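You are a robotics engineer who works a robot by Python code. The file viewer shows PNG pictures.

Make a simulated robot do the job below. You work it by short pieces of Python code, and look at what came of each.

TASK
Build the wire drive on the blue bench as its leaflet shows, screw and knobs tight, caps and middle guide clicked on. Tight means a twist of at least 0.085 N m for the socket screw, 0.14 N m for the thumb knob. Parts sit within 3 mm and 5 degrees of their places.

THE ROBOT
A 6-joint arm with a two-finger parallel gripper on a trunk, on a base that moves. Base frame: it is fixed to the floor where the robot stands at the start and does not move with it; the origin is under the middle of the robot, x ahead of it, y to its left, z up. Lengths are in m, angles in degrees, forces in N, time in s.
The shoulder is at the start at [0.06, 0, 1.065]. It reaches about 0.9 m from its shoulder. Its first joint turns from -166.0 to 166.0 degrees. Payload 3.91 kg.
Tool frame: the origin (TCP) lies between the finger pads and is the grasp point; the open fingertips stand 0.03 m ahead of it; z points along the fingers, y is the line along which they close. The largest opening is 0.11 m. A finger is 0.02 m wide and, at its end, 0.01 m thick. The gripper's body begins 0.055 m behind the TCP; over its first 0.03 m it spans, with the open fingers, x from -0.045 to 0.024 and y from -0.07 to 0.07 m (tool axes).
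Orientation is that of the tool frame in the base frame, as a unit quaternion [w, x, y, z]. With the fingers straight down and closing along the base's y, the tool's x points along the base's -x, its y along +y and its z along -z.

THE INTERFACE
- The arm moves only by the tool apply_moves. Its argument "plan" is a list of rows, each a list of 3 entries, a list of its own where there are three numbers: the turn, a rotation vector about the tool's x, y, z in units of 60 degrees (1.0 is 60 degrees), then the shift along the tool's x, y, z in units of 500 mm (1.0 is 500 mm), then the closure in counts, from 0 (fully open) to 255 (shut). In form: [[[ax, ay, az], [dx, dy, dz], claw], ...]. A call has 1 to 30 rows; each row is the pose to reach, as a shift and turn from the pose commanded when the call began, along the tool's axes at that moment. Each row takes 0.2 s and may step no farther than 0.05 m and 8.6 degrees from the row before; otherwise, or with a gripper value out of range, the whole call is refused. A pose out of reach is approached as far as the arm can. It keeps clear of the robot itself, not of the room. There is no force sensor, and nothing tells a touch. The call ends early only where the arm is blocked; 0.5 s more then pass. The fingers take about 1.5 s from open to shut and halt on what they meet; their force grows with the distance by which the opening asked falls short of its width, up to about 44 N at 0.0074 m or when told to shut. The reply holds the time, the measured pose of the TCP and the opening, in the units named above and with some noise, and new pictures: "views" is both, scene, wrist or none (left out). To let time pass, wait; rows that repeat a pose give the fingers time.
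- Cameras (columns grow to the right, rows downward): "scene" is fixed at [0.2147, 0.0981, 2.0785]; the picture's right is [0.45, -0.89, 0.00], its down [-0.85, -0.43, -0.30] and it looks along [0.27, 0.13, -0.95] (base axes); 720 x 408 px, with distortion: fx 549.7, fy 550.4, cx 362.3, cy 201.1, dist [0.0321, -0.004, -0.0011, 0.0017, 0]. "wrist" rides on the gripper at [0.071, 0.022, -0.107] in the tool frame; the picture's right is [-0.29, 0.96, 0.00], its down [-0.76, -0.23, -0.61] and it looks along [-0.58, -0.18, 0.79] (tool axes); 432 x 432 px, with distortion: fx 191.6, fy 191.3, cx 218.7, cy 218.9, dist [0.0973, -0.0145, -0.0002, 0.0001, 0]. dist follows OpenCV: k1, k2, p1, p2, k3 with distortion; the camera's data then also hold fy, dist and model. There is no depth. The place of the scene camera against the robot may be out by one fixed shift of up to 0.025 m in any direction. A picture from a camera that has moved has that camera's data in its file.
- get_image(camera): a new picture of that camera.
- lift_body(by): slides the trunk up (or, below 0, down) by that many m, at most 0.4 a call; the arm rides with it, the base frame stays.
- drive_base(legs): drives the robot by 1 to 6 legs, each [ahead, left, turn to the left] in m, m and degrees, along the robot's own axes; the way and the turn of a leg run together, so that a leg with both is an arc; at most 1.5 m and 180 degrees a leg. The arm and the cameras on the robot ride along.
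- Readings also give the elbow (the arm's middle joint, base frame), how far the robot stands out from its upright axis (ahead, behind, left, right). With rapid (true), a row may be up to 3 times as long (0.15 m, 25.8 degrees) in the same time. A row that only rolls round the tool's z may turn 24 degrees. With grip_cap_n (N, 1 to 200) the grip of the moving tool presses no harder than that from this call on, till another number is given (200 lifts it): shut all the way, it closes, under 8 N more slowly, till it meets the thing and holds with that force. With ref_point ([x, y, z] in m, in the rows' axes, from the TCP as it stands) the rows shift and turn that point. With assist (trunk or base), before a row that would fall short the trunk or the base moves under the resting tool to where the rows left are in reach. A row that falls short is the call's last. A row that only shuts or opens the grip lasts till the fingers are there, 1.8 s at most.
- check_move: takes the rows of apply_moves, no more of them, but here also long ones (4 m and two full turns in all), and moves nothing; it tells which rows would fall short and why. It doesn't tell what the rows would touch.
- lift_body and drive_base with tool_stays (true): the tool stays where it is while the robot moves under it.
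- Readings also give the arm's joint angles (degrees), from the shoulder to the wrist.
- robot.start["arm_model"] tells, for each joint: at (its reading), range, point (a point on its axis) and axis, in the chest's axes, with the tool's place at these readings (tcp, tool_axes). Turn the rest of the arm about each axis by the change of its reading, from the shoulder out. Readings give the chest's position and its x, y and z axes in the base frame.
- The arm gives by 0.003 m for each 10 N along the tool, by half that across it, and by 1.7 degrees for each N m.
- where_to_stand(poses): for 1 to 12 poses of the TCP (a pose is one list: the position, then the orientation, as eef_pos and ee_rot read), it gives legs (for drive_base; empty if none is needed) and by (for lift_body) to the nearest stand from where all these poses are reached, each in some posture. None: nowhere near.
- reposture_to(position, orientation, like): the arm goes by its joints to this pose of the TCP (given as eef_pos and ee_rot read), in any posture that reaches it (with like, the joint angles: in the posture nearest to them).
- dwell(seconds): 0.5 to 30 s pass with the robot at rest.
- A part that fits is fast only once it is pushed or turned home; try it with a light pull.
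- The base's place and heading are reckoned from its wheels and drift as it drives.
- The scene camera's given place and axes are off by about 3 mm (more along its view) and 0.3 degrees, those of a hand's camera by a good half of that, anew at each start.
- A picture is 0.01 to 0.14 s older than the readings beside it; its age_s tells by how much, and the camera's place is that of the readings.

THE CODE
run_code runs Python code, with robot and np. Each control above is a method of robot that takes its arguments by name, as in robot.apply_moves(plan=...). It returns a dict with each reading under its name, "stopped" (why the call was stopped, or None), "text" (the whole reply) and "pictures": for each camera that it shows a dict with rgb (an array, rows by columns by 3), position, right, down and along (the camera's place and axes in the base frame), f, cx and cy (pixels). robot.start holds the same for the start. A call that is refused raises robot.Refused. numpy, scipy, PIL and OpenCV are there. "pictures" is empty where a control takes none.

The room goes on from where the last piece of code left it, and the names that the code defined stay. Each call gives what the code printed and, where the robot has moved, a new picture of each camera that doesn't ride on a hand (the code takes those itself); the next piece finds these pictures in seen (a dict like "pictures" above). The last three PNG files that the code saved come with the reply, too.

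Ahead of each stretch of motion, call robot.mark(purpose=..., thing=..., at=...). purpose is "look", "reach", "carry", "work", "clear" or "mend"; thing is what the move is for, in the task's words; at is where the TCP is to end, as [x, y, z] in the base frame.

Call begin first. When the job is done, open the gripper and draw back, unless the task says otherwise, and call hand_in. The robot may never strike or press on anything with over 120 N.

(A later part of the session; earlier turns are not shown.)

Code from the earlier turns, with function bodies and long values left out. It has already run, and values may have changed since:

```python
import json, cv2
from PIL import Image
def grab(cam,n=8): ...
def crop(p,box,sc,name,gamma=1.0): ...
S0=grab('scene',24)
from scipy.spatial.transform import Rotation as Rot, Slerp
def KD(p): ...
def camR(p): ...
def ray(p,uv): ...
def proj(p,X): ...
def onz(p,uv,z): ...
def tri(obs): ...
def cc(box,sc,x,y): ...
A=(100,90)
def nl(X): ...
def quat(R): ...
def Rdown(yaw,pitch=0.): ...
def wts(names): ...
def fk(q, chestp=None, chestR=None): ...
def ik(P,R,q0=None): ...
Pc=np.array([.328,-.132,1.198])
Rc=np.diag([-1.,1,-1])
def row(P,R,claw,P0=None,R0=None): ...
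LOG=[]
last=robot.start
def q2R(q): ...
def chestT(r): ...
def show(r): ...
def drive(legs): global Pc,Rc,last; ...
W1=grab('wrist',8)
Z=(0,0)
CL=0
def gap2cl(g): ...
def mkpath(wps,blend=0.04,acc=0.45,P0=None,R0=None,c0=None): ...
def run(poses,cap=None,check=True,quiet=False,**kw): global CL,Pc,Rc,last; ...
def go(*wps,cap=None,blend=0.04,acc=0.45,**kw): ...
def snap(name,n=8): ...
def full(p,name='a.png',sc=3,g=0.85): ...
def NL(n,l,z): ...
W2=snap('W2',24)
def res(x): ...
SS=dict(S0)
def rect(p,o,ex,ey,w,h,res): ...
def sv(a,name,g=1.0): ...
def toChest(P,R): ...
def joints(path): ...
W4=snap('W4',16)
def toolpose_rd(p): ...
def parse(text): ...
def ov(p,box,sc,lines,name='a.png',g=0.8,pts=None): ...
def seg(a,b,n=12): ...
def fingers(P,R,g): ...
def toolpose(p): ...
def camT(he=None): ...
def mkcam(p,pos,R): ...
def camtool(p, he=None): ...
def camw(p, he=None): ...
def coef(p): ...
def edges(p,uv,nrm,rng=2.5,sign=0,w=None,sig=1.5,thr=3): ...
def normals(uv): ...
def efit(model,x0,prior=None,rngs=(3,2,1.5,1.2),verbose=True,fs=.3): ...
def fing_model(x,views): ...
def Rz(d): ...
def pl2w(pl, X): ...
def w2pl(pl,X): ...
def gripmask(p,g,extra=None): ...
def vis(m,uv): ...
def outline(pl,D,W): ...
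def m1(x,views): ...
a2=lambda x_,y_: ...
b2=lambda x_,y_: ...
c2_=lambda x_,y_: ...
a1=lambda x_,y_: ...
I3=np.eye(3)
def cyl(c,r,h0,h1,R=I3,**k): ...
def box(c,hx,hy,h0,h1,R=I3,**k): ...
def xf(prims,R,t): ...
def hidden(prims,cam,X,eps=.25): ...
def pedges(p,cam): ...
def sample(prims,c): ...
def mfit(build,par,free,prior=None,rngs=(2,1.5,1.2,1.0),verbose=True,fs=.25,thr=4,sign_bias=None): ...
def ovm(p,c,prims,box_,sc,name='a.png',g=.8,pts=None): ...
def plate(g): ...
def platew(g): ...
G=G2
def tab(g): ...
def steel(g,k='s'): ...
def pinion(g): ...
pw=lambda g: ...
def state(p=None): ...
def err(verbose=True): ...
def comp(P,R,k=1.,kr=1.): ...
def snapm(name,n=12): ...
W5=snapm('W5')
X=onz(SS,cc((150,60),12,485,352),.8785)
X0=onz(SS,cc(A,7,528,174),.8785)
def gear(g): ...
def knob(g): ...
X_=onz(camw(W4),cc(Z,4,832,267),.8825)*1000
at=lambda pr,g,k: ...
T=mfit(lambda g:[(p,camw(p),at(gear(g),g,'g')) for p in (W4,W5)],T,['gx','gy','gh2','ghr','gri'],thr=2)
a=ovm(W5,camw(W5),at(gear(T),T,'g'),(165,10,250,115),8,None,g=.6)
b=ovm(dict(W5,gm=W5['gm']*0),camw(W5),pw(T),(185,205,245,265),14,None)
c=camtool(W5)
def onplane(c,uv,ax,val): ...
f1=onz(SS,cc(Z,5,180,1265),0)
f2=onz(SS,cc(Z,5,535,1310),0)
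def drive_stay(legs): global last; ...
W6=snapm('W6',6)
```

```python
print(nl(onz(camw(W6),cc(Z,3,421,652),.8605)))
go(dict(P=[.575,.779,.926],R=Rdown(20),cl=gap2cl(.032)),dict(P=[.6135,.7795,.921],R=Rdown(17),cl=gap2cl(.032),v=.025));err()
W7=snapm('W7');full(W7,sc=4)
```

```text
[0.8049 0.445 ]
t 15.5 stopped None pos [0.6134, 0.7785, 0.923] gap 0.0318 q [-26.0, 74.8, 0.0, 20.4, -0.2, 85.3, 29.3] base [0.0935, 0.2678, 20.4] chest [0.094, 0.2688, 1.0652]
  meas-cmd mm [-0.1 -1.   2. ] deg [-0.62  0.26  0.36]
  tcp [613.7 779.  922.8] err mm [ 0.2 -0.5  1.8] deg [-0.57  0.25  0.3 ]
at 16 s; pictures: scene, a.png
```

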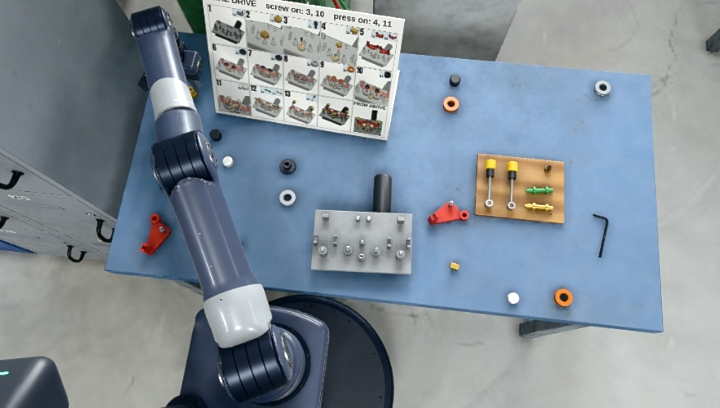

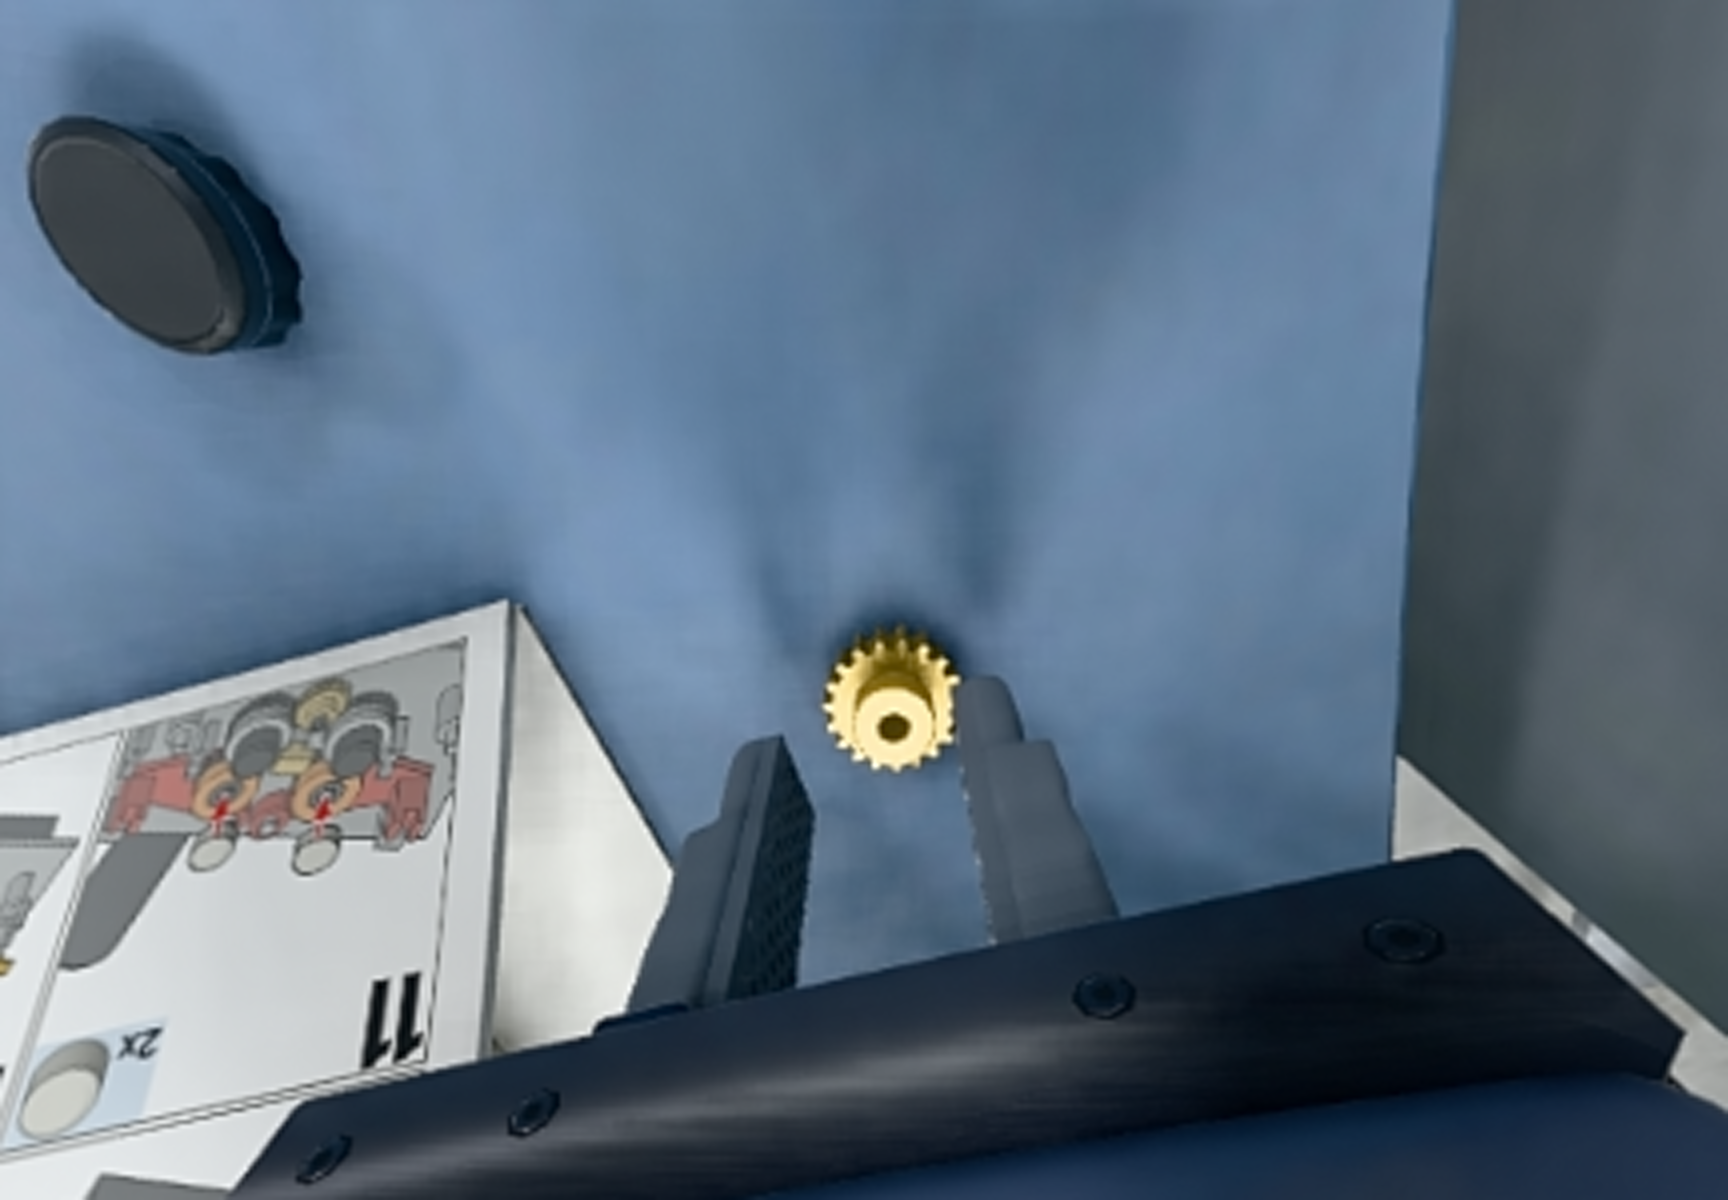

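```python
print(tri([(camw(W6),cc(Z,3,236,497)),(camw(W7),cc(Z,4,130,235))]))
print(tri([(camw(W6),cc(Z,3,421,652)),(camw(W7),cc(Z,4,510,600))]))
T.update(zt=860.5,kr0=12.5,kh0=9.,kr=13.,kh=20.,kc=1.3)
X_=onz(camw(W7),cc(Z,4,130,235),.8805)*1000;T.update(kx=X_[0],ky=X_[1])
T=mfit(lambda g:[(p,camw(p),at(knob(g),g,'k')) for p in (W6,W7)],T,['kx','ky','kr0','kh0','kr','kh','kc'],thr=2,rngs=(3,2,1.5,1))
X_=onz(camw(W7),cc(Z,4,893,727),.8785)*1000;T.update(px=X_[0],py=X_[1],ph2=18.,ph1=9.5)
T=mfit(lambda g:[(p,camw(p),pw(g)) for p in (W6,W7)],T,['px','py','phr','pri','ph1','ph2'],thr=2)
a=ovm(W7,camw(W7),at(knob(T),T,'k'),(0,20,85,95),10,None,g=.6)
b=ovm(W7,camw(W7),pw(T),(198,150,248,200),15,None,g=1.3)
Image.fromarray(np.hstack([a,b])).save('a.png')
def polar(p,c,ctr,z,rs,R=I3,n=720):
    th=np.arange(n)*2*np.pi/n;X=np.stack([rs[:,None]*np.cos(th),rs[:,None]*np.sin(th),np.full((len(rs),n),z)],-1)@R.T+ctr
    uv=proj(c,X/1000).astype(np.float32);return cv2.remap(p['rgb'].astype(np.float32),uv[...,0],uv[...,1],cv2.INTER_CUBIC),uv
a,_=polar(W7,camw(W7),np.array([T['px'],T['py'],T['zt']]),T['ph1'],np.arange(10,20,.05),n=1440);sv(a,'b.png')
```

```text
(array([0.541 , 0.6674, 0.8752]), [array([ 0.55 , -0.071]), array([-0.7336, -0.005 ])])
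(array([0.5948, 0.701 , 0.8639]), [array([ 0.0337, -0.0082]), array([-0.0399,  0.0083])])
n 341 mad 0.231 kx=541.84(0.04) ky=668.43(0.11) kr0=13.01(0.09) kh0=0.20(0.21) kr=12.70(0.03) kh=15.05(0.18) kc=0.40(0.09)
n 105 mad 0.120 px=615.19(16.11) py=782.02(0.70) phr=9.22(1.97) pri=3.41(0.73) ph1=9.44(34.35) ph2=18.16(32.49)
at 16 s; pictures: a.png, b.png
```

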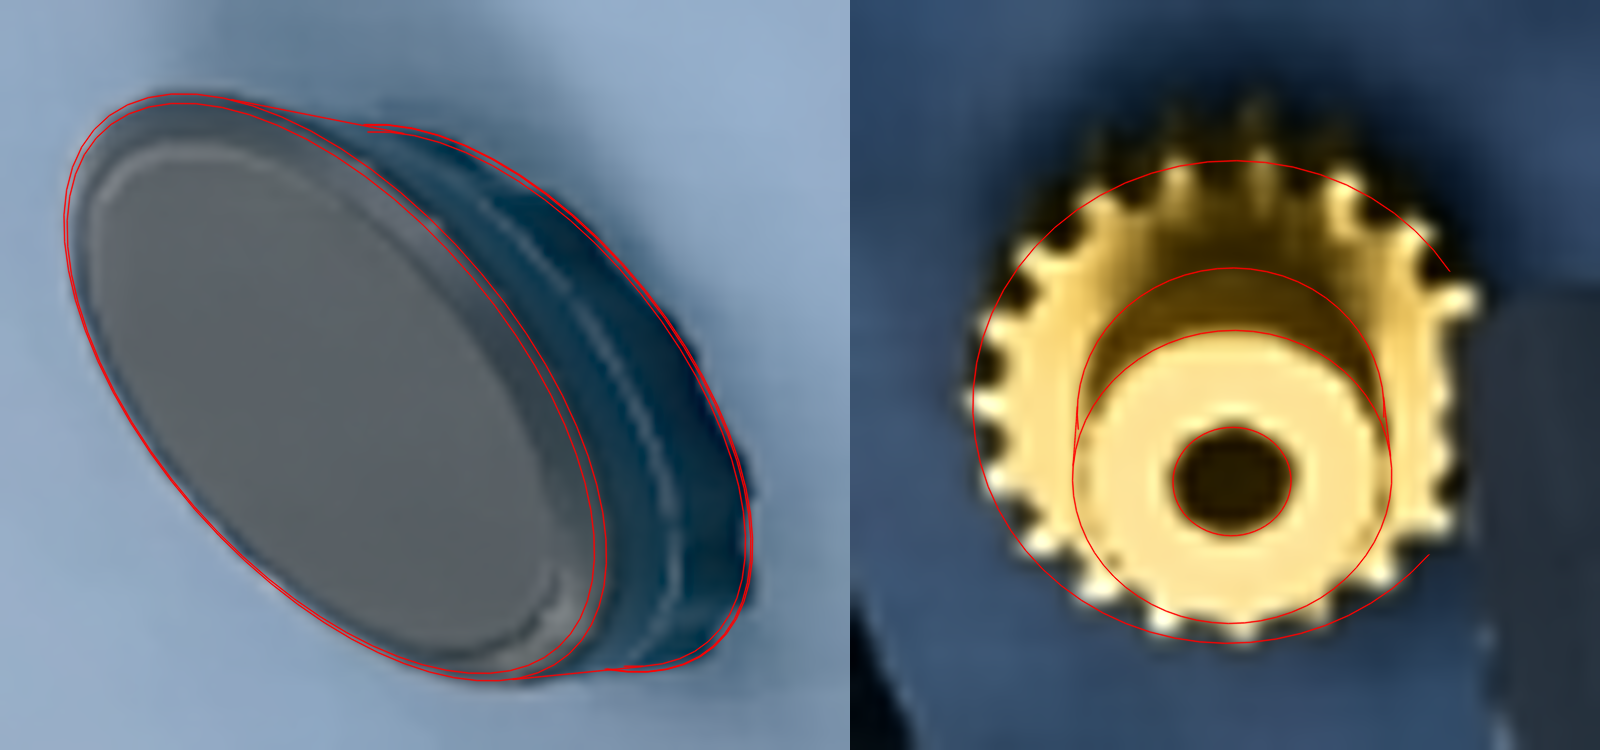

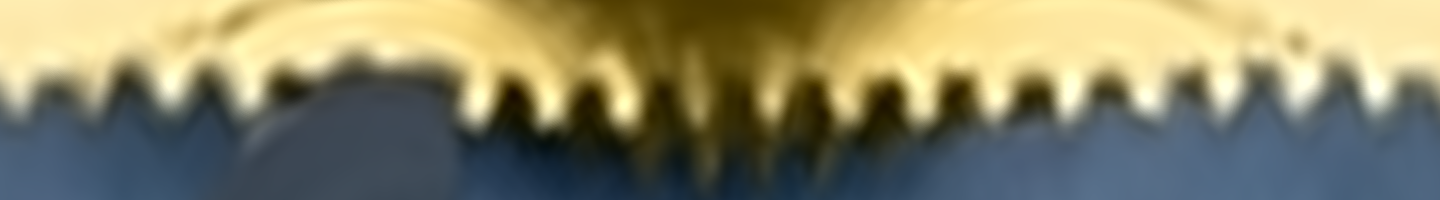

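```python
robot.mark(purpose='reach',thing='brass pinion',at=[0.6152,0.782,0.902])
P,R=comp([.6152,.782,.902],Rdown(17))
go(dict(P=P,R=R,v=.012));err()
W8=snapm('W8');
def tcpz(p): return (toolpose(p)[0]*1000).round(1)
T=mfit(lambda g:[(W8,camw(W8),pw(g))],T,['px','py'],thr=2)
Pt,Rt=toolpose(W8);print('pinion top in tool',Rt.T@(np.array([T['px'],T['py'],T['zt']+T['ph2']])-Pt*1000))
ovm(W8,camw(W8),pw(T),(180,155,270,235),12,'a.png',g=.9);
```

```text
t 16.5 stopped None pos [0.6148, 0.7807, 0.9025] gap 0.0318 q [-26.1, 76.0, 0.0, 21.5, -0.1, 82.1, 29.8] base [0.0935, 0.2679, 20.4] chest [0.094, 0.2689, 1.0652]
  meas-cmd mm [-0.2 -1.8  2.3] deg [-0.42  0.04  0.09]
  tcp [615.6 780.4 903.2] err mm [ 0.6 -2.2  3. ] deg [-0.49 -0.12  0.04]
n 104 mad 0.177 px=616.10(0.07) py=780.61(0.06)
pinion top in tool [-0.4051  0.0841 24.5242]
at 17 s; pictures: scene, a.png
```

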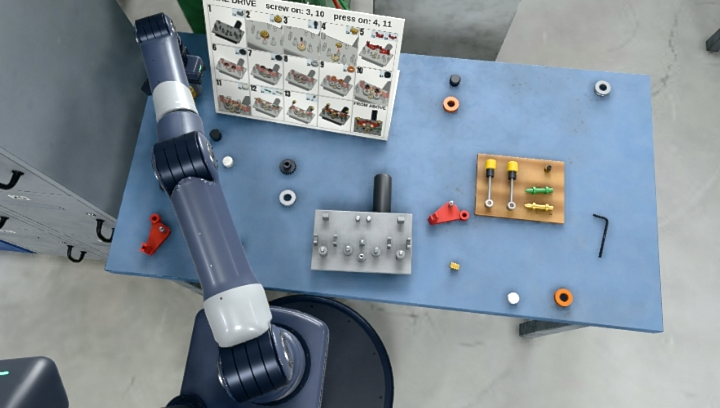

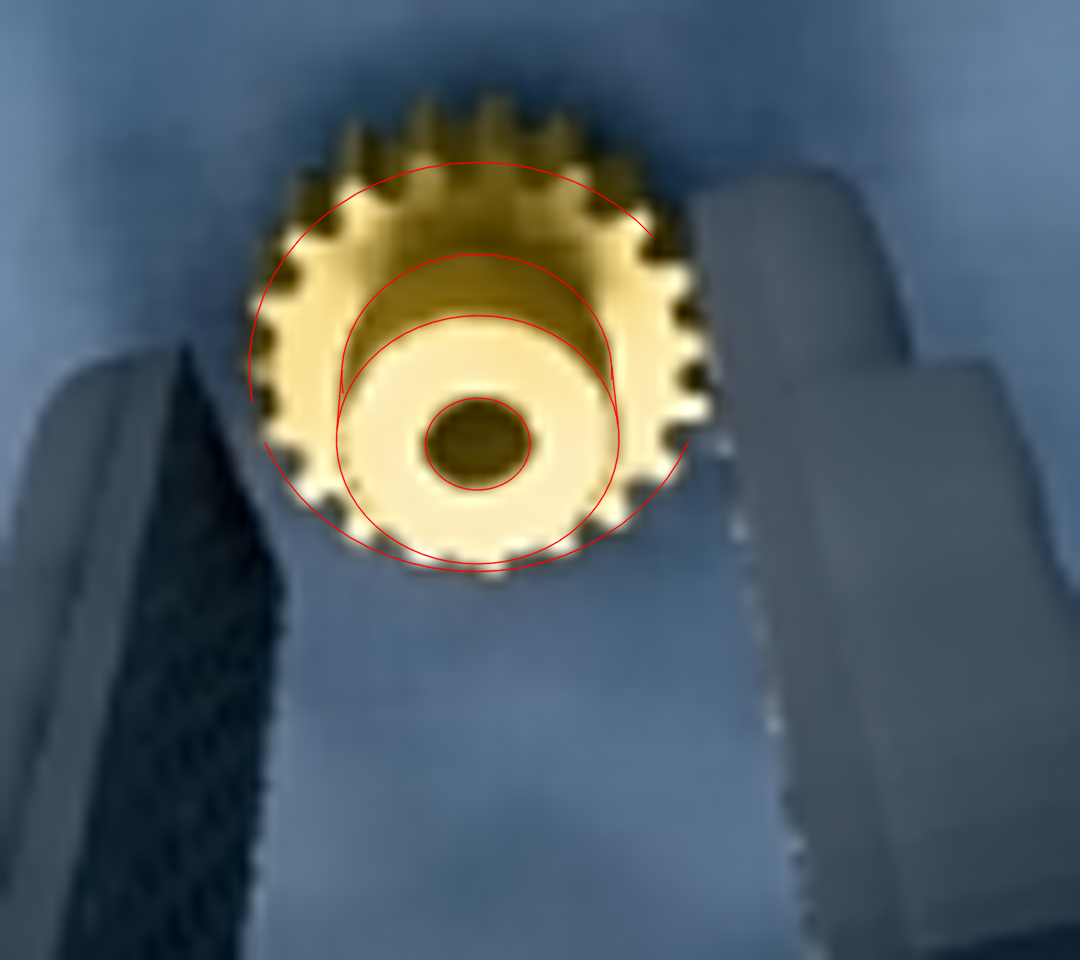

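```python
def grip(cl,cap=None,dz=0.):
    ps=[]
    if dz: ps.append((Pc+[0,0,dz],Rc,CL))
    ps.append((Pc+[0,0,dz],Rc,cl));return run(ps,cap=cap)
grip(255,cap=25,dz=-.0015);err()
W9=snapm('W9')
def inhand(g,pr): return xf(pr,Rot.from_euler('xy',[g['rx'],g['ry']],degrees=True).as_matrix()@np.diag([-1.,1,-1]),np.array([g['hx'],g['hy'],g['hz']]))
Hh=dict(T,hx=-.4,hy=0.,hz=24.5+18.2-1.5,rx=0.,ry=0.)
W9['gm']*=0
Hh=mfit(lambda g:[(W9,camtool(W9),inhand(g,pinion(g)))],Hh,['hx','hy'],thr=2)
ovm(W9,camtool(W9),inhand(Hh,pinion(Hh)),(180,155,270,235),12,'a.png',g=.9);
```

```text
t 17.8 stopped None pos [0.6149, 0.7807, 0.9001] gap 0.0172 q [-26.0, 76.5, 0.0, 20.9, 0.1, 82.5, 29.7] base [0.0935, 0.2678, 20.4] chest [0.094, 0.2688, 1.0652]
  meas-cmd mm [-0.1 -1.8  1.4] deg [-0.57  0.25  0.09]
  tcp [615.4 780.5 900.3] err mm [ 0.4 -2.   1.6] deg [-0.55  0.2   0.12]
n 89 mad 0.254 hx=-0.53(0.07) hy=-0.56(0.09)
at 18 s; pictures: scene, a.png
```

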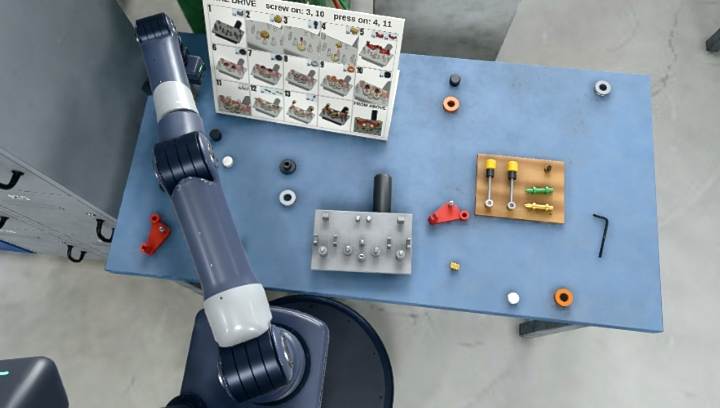

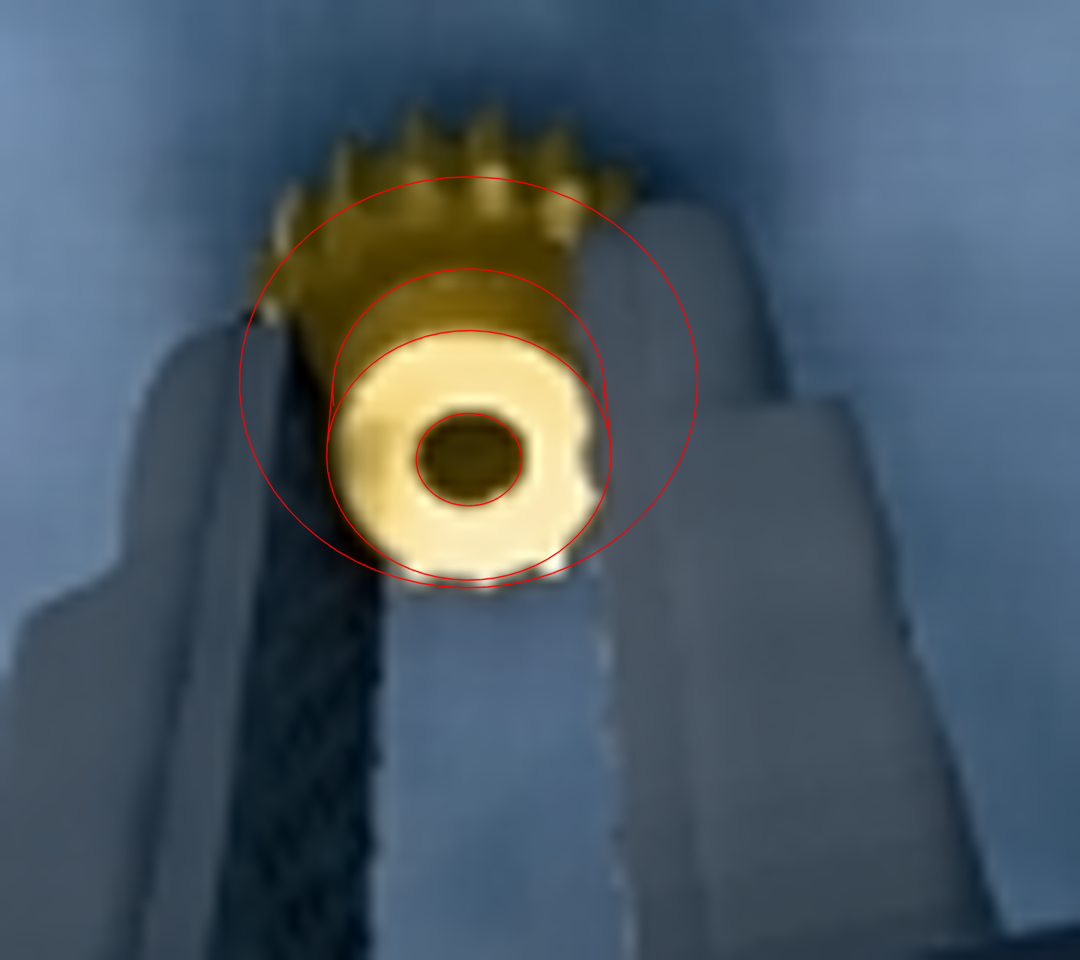

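```python
def PW(a,b,h,g=None):
    g=G if g is None else g
    return pl2w([g['x'],g['y'],g['z'],g['yaw']],[a,b,h])
tg=PW(G['a0'],0,0)
robot.mark(purpose='carry',thing='brass pinion',at=[float(tg[0]),float(tg[1]),.953])
p0=nl(Pc)
go(dict(P=NL(p0[0]-.005,p0[1]+.002,.93),v=.025,b=.02),dict(P=NL(.76,.51,.975),b=.05),dict(P=PW(G['a0']-3,45,112),R=Rdown(24.1),b=.05),dict(P=PW(G['a0'],0,95),b=.012,v=.03),dict(P=PW(G['a0'],0,73),v=.015));err()
W10=snapm('W10');full(W10,sc=4)
```

```text
t 22.7 stopped None pos [0.4301, 0.2187, 0.9824] gap 0.0172 q [34.0, 12.7, 0.0, 117.4, -0.6, 49.8, -37.0] base [0.0935, 0.2678, 20.4] chest [0.0936, 0.2669, 1.0649]
  meas-cmd mm [ 2.3 -2.4  3.9] deg [-0.45 -0.1  -0.2 ]
  tcp [430.6 219.9 981.2] err mm [ 2.8 -1.2  2.6] deg [-0.51  0.06 -0.17]
at 23 s; pictures: scene, a.png
```

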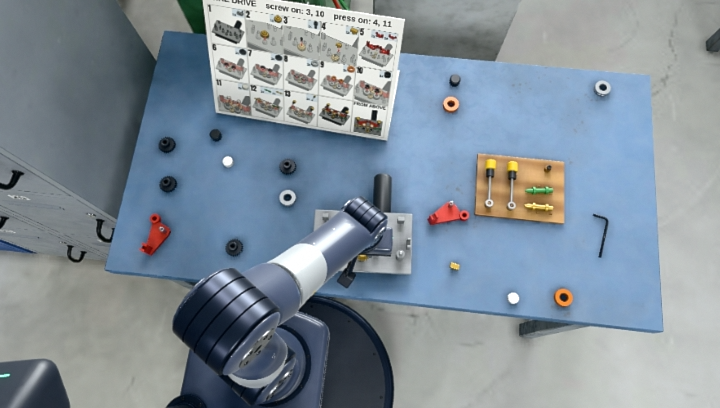

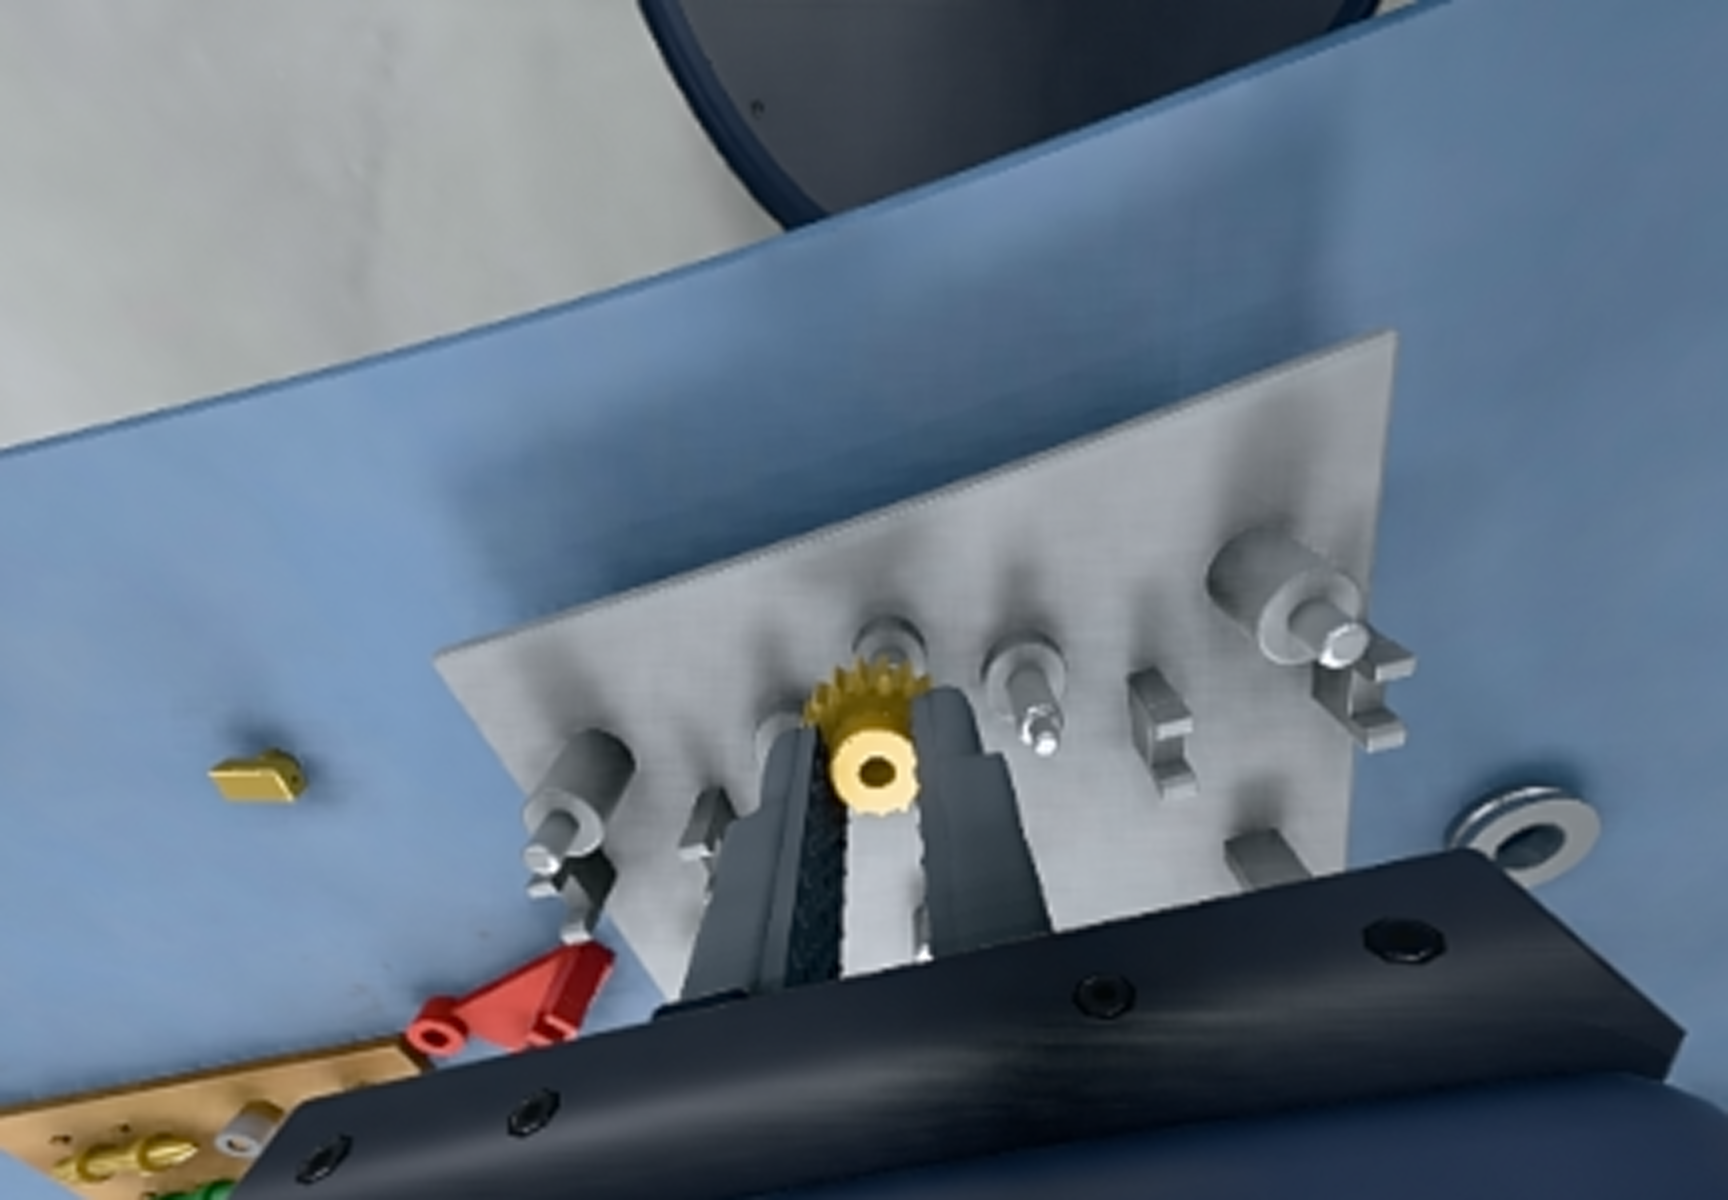

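```python
D6=['dx','dy','dz','drx','dry','drz']
def toolc(p,d):
    P,R=toolpose(p);return P+np.array(d[:3])/1000,Rot.from_rotvec(d[3:6],degrees=True).as_matrix()@R
def camd(p,d,he=None):
    P,R=toolc(p,d);t,r=camT(he);return mkcam(p,P+R@t,R@r)
def setmask(p,held=None):
    ex=[]
    for q in held or []:
        if q.get('hole'): continue
        if q['t']=='c': th=np.arange(16)*np.pi/8;X=np.array([(q['r']*np.cos(a),q['r']*np.sin(a),h) for a in th for h in(q['h0'],q['h1'])])
        else: X=np.array([(a*q['hx'],b*q['hy'],h) for a in(1,-1) for b in(1,-1) for h in(q['h0'],q['h1'])])
        ex.append((X@q['R'].T+q['c'])/1000)
    p['gm']=gripmask(p,p['rd']['finger_gap'],ex)
PLACED=lambda g:[]
DOFF=np.zeros(6)
def world(g): return xf(plate(g)+PLACED(g),Rz(g['yaw']),np.array([g['x'],g['y'],g['z']]))
def loc(p,rngs=(3,2,1.5,1.),verbose=True,d0=None):
    global DOFF
    d0=DOFF if d0 is None else d0
    Wd=world(G);par=dict(zip(D6,d0))
    par=mfit(lambda g:[(p,camd(p,[g[k] for k in D6]),Wd)],par,D6,prior=dict(zip(D6,[5,5,3,.2,.2,.5])),rngs=rngs,verbose=verbose)
    p['d']=np.array([par[k] for k in D6]);DOFF=p['d'].copy();P,R=toolc(p,p['d']);Rp=Rz(G['yaw'])
    p['Pp']=w2pl([G['x'],G['y'],G['z'],G['yaw']],P);p['Rp']=Rp.T@R
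    if verbose: print('  tool in plate',p['Pp'].round(2),'tilt',Rot.from_matrix(p['Rp']@np.diag([-1.,1,-1])).as_rotvec(degrees=True).round(2))
    return p['Pp'],p['Rp']
setmask(W10,inhand(Hh,pinion(Hh)))
loc(W10)
def bundle(views,free,hefree=True,g0=None,**kw):
    par=dict(G if g0 is None else g0);fr=list(free);pri={k:1.5 for k in free}
    for i,(p,st) in enumerate(views):
        d=p.get('d',np.zeros(6))
        for j,k in enumerate(D6): par[k+str(i)]=d[j];fr.append(k+str(i));pri[k+str(i)]=([.7,.7,.7,.1,.1,.1] if st==0 else [5,5,.7,.1,.1,.5])[j]
    def build(g):
        out=[]
        for i,(p,st) in enumerate(views):
            pr=xf(plate(g)+p.get('placed',lambda g:[])(g),Rz(g['yaw']),np.array([g['x'],g['y'],g['z']]));out.append((p,camd(p,[g[k+str(i)] for k in D6]),pr))
        return out
    par=mfit(build,par,fr,prior=pri,**kw)
    for i,(p,st) in enumerate(views): p['d']=np.array([par[k+str(i)] for k in D6])
    return {k:par[k] for k in G}
GEO=[k for k in G if k not in('ch','x','y','z','yaw')]
G=bundle([(W1,0),(W2,0),(W10,1)],GEO+['x','y','z','yaw'],rngs=(1.5,1.2,1))
loc(W10)
ovm(W10,camd(W10,W10['d']),world(G),(100,75,370,255),6,g=1);
```

```text
n 895 mad 0.172 dx=0.09(0.08) dy=-0.76(0.08) dz=0.68(0.06) drx=0.01(0.05) dry=0.14(0.07) drz=0.05(0.03)
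  tool in plate [-35.59  -2.97  76.31] tilt [-0.38  0.38 -0.13]
n 4066 mad 0.139 D=133.62(0.38) W=214.30(0.59) T=8.19(0.28) a0=-37.60(0.17) r0c=8.44(0.08) h0c=7.64(0.45) r0=4.89(0.07) h0=20.59(0.49) r0h=2.70(0.10) a1=-23.81(0.13) b1=30.02(0.10) r1c=9.40(0.06) h1c=7.67(0.30) r1=4.84(0.04) h1=31.50(0.32) r1s=2.40(0.09) h1s=39.19(0.38) am=-5.16(0.09) mx=5.50(0.13) my=5.56(0.11) hm=14.57(0.37) rm=1.97(0.16) hmp=20.53(0.68) ap=46.84(0.23) bp=12.07(0.09) rp=4.65(0.07) hp=20.56(0.34) at=-31.15(0.11) bt=82.33(0.23) rt=8.94(0.04) ht=30.97(0.16) rtp=3.81(0.03) htp=46.61(0.19) bf1=57.93(0.17) bf2=100.02(0.28) fw=3.60(0.03) fi=5.73(0.06) fo=9.66(0.06) hf=28.14(0.18) hs=18.80(0.19) ar=47.16(0.20) rx=3.96(0.12) ry=6.84(0.08) hr=26.88(0.30) x=461.98(0.53) y=236.39(0.52) z=905.86(0.77) yaw=24.14(0.07) dx0=-0.20(0.51) dy0=-0.15(0.51) dz0=0.17(0.58) drx0=0.00(0.07) dry0=-0.04(0.07) drz0=-0.04(0.07) dx1=0.18(0.50) dy1=0.15(0.49) dz1=-0.17(0.41) drx1=-0.00(0.05) dry1=-0.10(0.05) drz1=0.04(0.07) dx2=0.42(0.51) dy2=-0.79(0.51) dz2=0.61(0.43) drx2=0.06(0.05) dry2=0.12(0.07) drz2=0.10(0.08)
n 900 mad 0.146 dx=0.40(0.08) dy=-0.80(0.08) dz=0.61(0.06) drx=0.07(0.05) dry=0.11(0.07) drz=0.10(0.02)
  tool in plate [-35.37  -3.08  75.91] tilt [-0.34  0.33 -0.12]
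at 23 s; pictures: a.png
```

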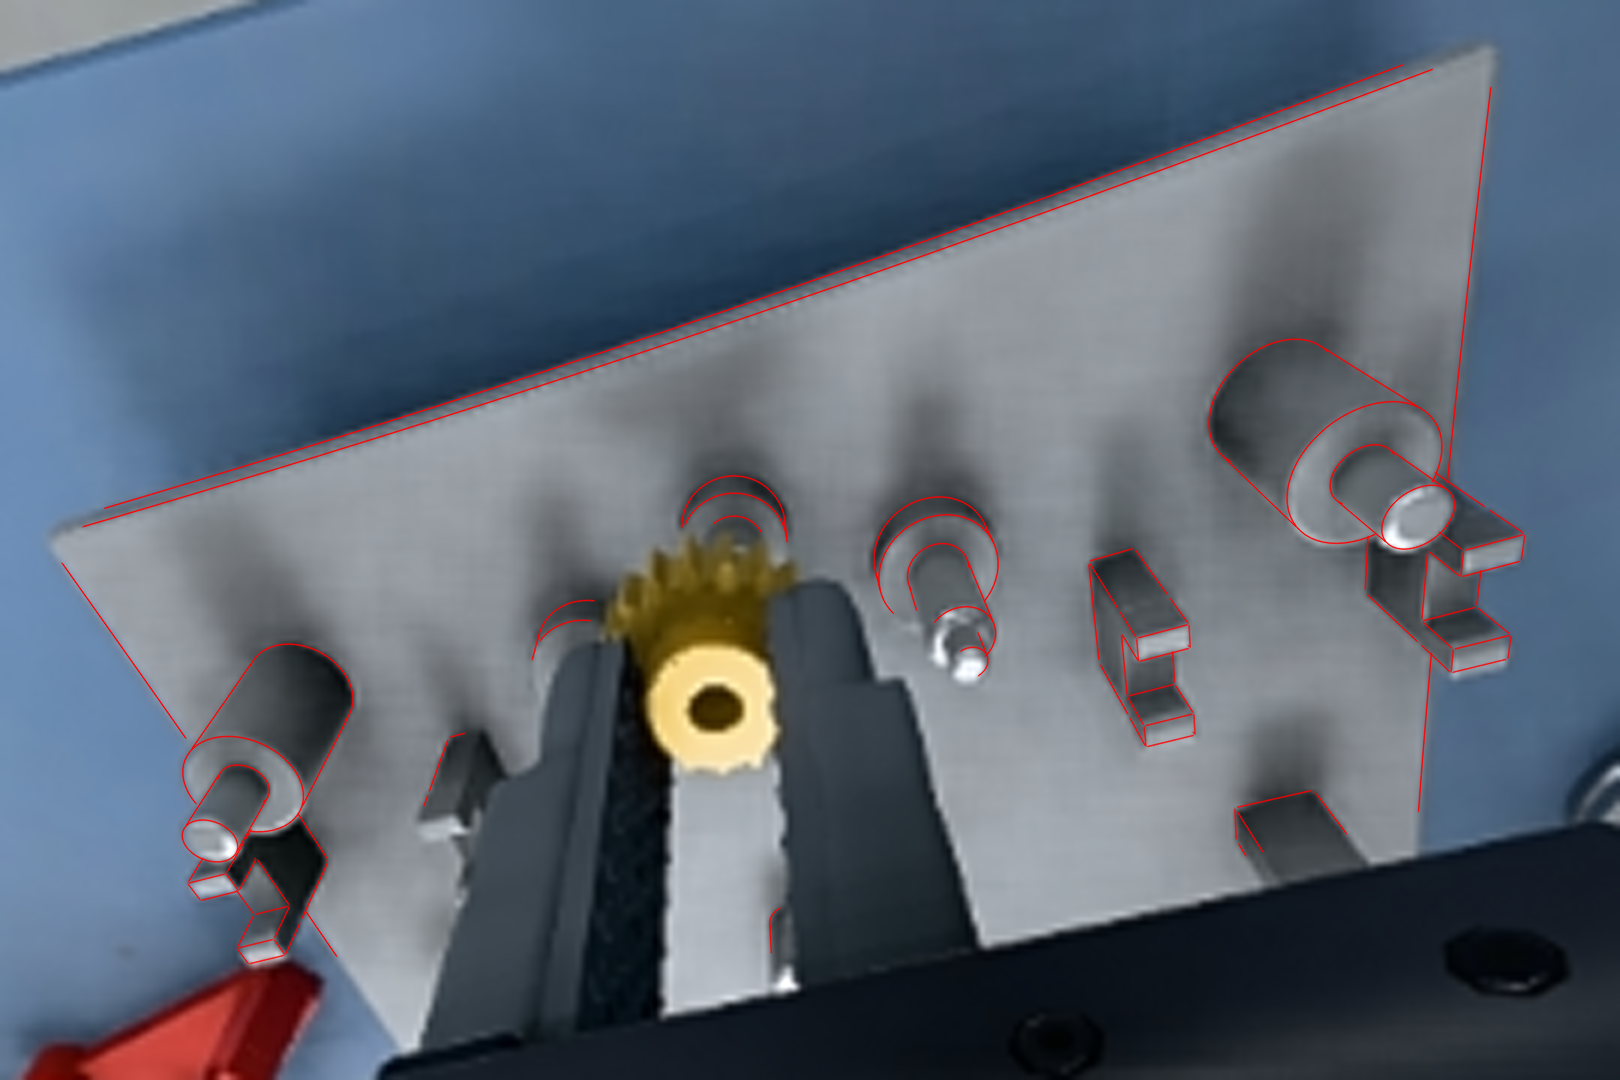

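```python
def heldfit(p,g,fn,free=('hx','hy'),**kw):
    q=dict(p);q['gm']=fingmask(p)
    return mfit(lambda g:[(q,camtool(p),inhand(g,fn(g)))],g,list(free),**kw)
def fingmask(p,dil=3):
    c=camtool(p);m=np.zeros((864,864),np.uint8);g=p['rd']['finger_gap']
    def hull(X): cv2.fillConvexPoly(m,cv2.convexHull(np.round((proj(c,np.array(X))+.5)*2-.5).astype(np.int32)),255)
    y=g/2
    hull([(a,y+b,z) for a in(.0099,-.0099) for b in(0,.012) for z in(.03,-.05)]) if y<.021 else hull([(.0099,y+b,z) for b in(0,.012) for z in(.03,-.05)])
    hull([(.0099,-y-b,z) for b in(0.001,.012) for z in(.03,-.05)])
    cv2.fillPoly(m,[np.array([[0,330],[75,272],[220,238],[368,208],[400,205],[432,250],[432,432],[0,432]])*2],255)
    return cv2.dilate(m,np.ones((dil,dil),np.uint8))
Hh['hz']=40.5
Hh=heldfit(W10,Hh,pinion,thr=3)
def Rp_(yaw=0.,pitch=0.): return Rdown(yaw,pitch)
def relpose(p,Pp,Rp=None):
    Rw=Rz(G['yaw']);P=p['Pc']+Rw@(np.asarray(Pp,float)-p['Pp'])/1000
    R=p['Rc'] if Rp is None else Rw@Rp@p['Rp'].T@Rw.T@p['Rc']
    return P,R
def aim(p,hold,target,Rp):
    """command that puts tool point hold (mm, tool) on target (mm, plate)"""
    return relpose(p,np.asarray(target,float)-Rp@np.asarray(hold,float),Rp)
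def where(p,hold): return p['Pp']+p['Rp']@np.asarray(hold,float)
hv=lambda g:np.array([g['hx'],g['hy'],g['hz']])
P,R=aim(W10,hv(Hh),[G['a0'],0,G['h0']+2.5],Rp_())
go(dict(P=P,R=R,v=.012));err()
W11=snapm('W11');setmask(W11,inhand(Hh,pinion(Hh)));loc(W11);print(where(W11,hv(Hh)))
ovm(W11,camd(W11,W11['d']),world(G),(150,120,310,240),8,g=1);
```

```text
n 75 mad 0.210 hx=-0.20(0.07) hy=-0.18(0.09)
t 23.4 stopped None pos [0.4247, 0.2206, 0.9717] gap 0.0172 q [34.4, 13.7, 0.0, 119.1, 0.3, 47.0, -38.5] base [0.0935, 0.2678, 20.4] chest [0.0937, 0.2669, 1.0649]
  meas-cmd mm [ 0.5 -2.5  5.5] deg [-0.29 -0.04  0.27]
  tcp [425.5 221.2 969.2] err mm [ 1.3 -1.9  3. ] deg [-0.35 -0.07  0.26]
n 778 mad 0.168 dx=0.48(0.07) dy=-0.25(0.09) dz=0.42(0.06) drx=0.06(0.05) dry=0.23(0.07) drz=0.05(0.03)
  tool in plate [-39.18   0.61  63.78] tilt [ 0.15 -0.06  0.39]
[-38.927    0.5375  23.2801]
at 23 s; pictures: scene, a.png
```

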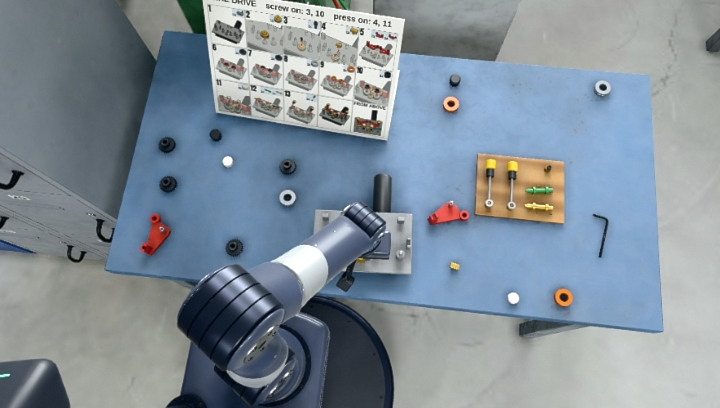

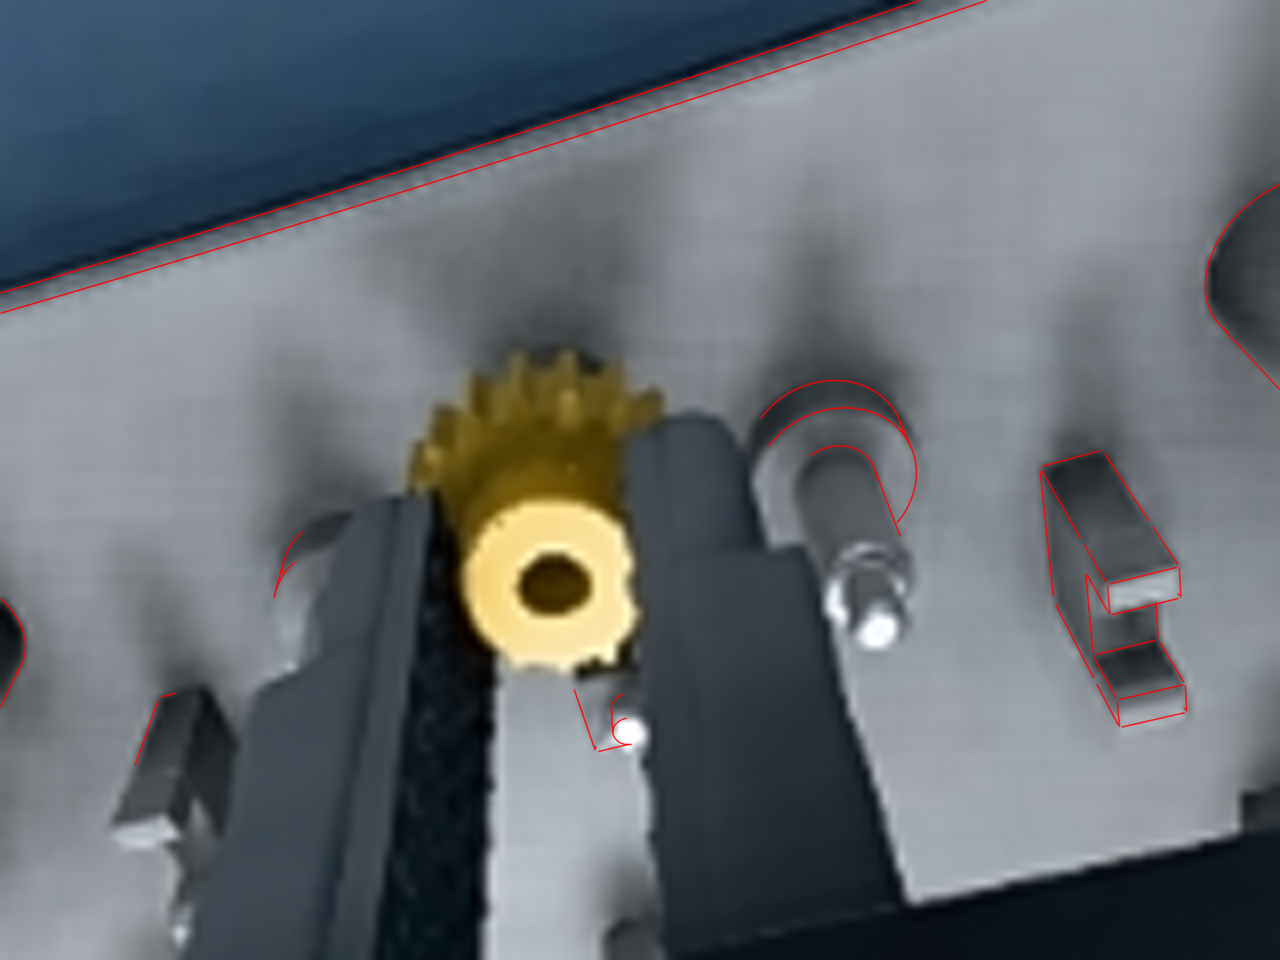

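```python
NP=[11]
def look(held=None,hold=None,n=10):
    NP[0]+=1;p=snapm('W%d'%NP[0],n);setmask(p,held);loc(p)
    if hold is not None: print('  held at',where(p,hold).round(2))
    print('  true-cmd',(p['Pp']-w2pl([G['x'],G['y'],G['z'],G['yaw']],p['Pc'])).round(2),'W%d'%NP[0])
    return p
P,R=aim(W11,hv(Hh),[G['a0'],0,G['h0']+.8],W11['Rp'])
go(dict(P=P,R=R,v=.01));err()
p=look(inhand(Hh,pinion(Hh)),hv(Hh))
```

```text
t 24.1 stopped None pos [0.4255, 0.2211, 0.9672] gap 0.0172 q [34.3, 14.2, 0.0, 119.0, 0.3, 46.6, -38.4] base [0.0935, 0.2678, 20.4] chest [0.0936, 0.2669, 1.0649]
  meas-cmd mm [-0.2 -2.1  2.9] deg [-0.2   0.09  0.27]
  tcp [427.  222.1 969.2] err mm [ 1.4 -1.1  4.9] deg [-0.25 -0.03  0.2 ]
n 784 mad 0.155 dx=0.68(0.06) dy=-1.34(0.08) dz=-1.23(0.05) drx=-0.04(0.05) dry=0.18(0.07) drz=0.12(0.03)
  tool in plate [-37.67  -0.27  62.1 ] tilt [ 0.14 -0.07  0.39]
  held at [-37.41  -0.35  21.6 ]
  true-cmd [ 0.88 -3.05  3.63] W12
at 24 s; pictures: scene
```

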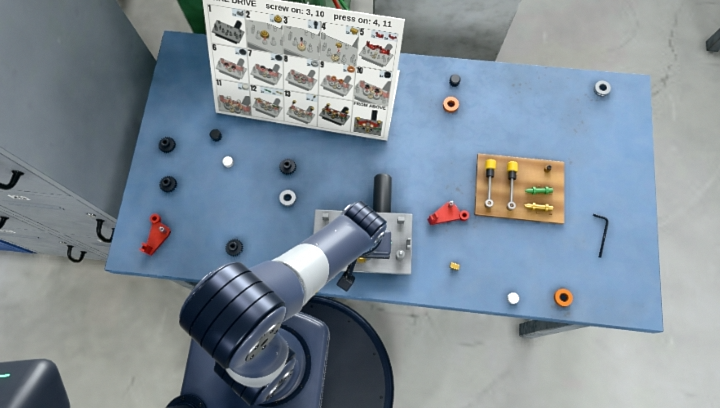

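```python
P,R=aim(p,hv(Hh),[G['a0'],-.05,G['h0']-4],p['Rp'])
go(dict(P=P,R=R,v=.005))
p=look(inhand(Hh,pinion(Hh)),hv(Hh));H2=heldfit(p,Hh,pinion,thr=3)
```

```text
t 24.8 stopped None pos [0.4265, 0.2214, 0.9633] gap 0.0172 q [34.2, 14.6, 0.0, 119.5, 0.3, 45.4, -38.4] base [0.0935, 0.2678, 20.4] chest [0.0939, 0.2668, 1.0649]
  meas-cmd mm [ 1.1 -2.   4. ] deg [-0.33 -0.4   0.15]
n 783 mad 0.166 dx=0.15(0.06) dy=0.52(0.08) dz=-0.75(0.05) drx=-0.15(0.05) dry=0.08(0.07) drz=0.18(0.03)
  tool in plate [-37.43   0.2   58.01] tilt [-0.15 -0.43  0.37]
  held at [-36.92  -0.09  17.51]
  true-cmd [ 1.31 -2.88  4.54] W13
n 75 mad 0.201 hx=-0.22(0.07) hy=-0.19(0.09)
at 25 s; pictures: scene
```

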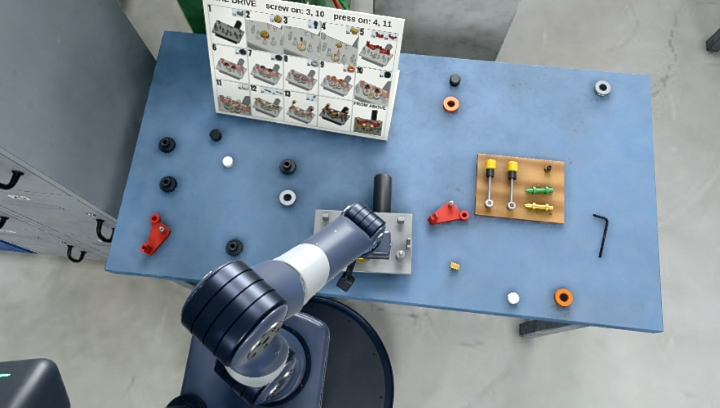

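```python
P,R=aim(p,hv(Hh),[G['a0']+.1,0,7.2],p['Rp'])
go(dict(P=P,R=R,v=.005))
p=look(inhand(Hh,pinion(Hh)),hv(Hh));H2=heldfit(p,Hh,pinion,thr=3)
ovm(p,camd(p,p['d']),world(G),(150,120,310,240),8,g=1);
```

```text
t 25.6 stopped None pos [0.4275, 0.2221, 0.9543] gap 0.0172 q [34.1, 16.2, 0.0, 120.0, 0.3, 43.3, -38.2] base [0.0935, 0.2678, 20.4] chest [0.0939, 0.2667, 1.0649]
  meas-cmd mm [ 2.7 -1.1  5.3] deg [-0.46 -0.31  0.27]
n 735 mad 0.159 dx=1.30(0.05) dy=0.13(0.07) dz=-0.81(0.05) drx=-0.08(0.05) dry=0.11(0.06) drz=0.03(0.03)
  tool in plate [-37.1    0.39  48.13] tilt [-0.17 -0.38  0.38]
  held at [-36.63   0.09   7.64]
  true-cmd [ 2.21 -2.77  4.98] W14
n 75 mad 0.199 hx=-0.20(0.07) hy=-0.17(0.09)
at 26 s; pictures: scene, a.png
```

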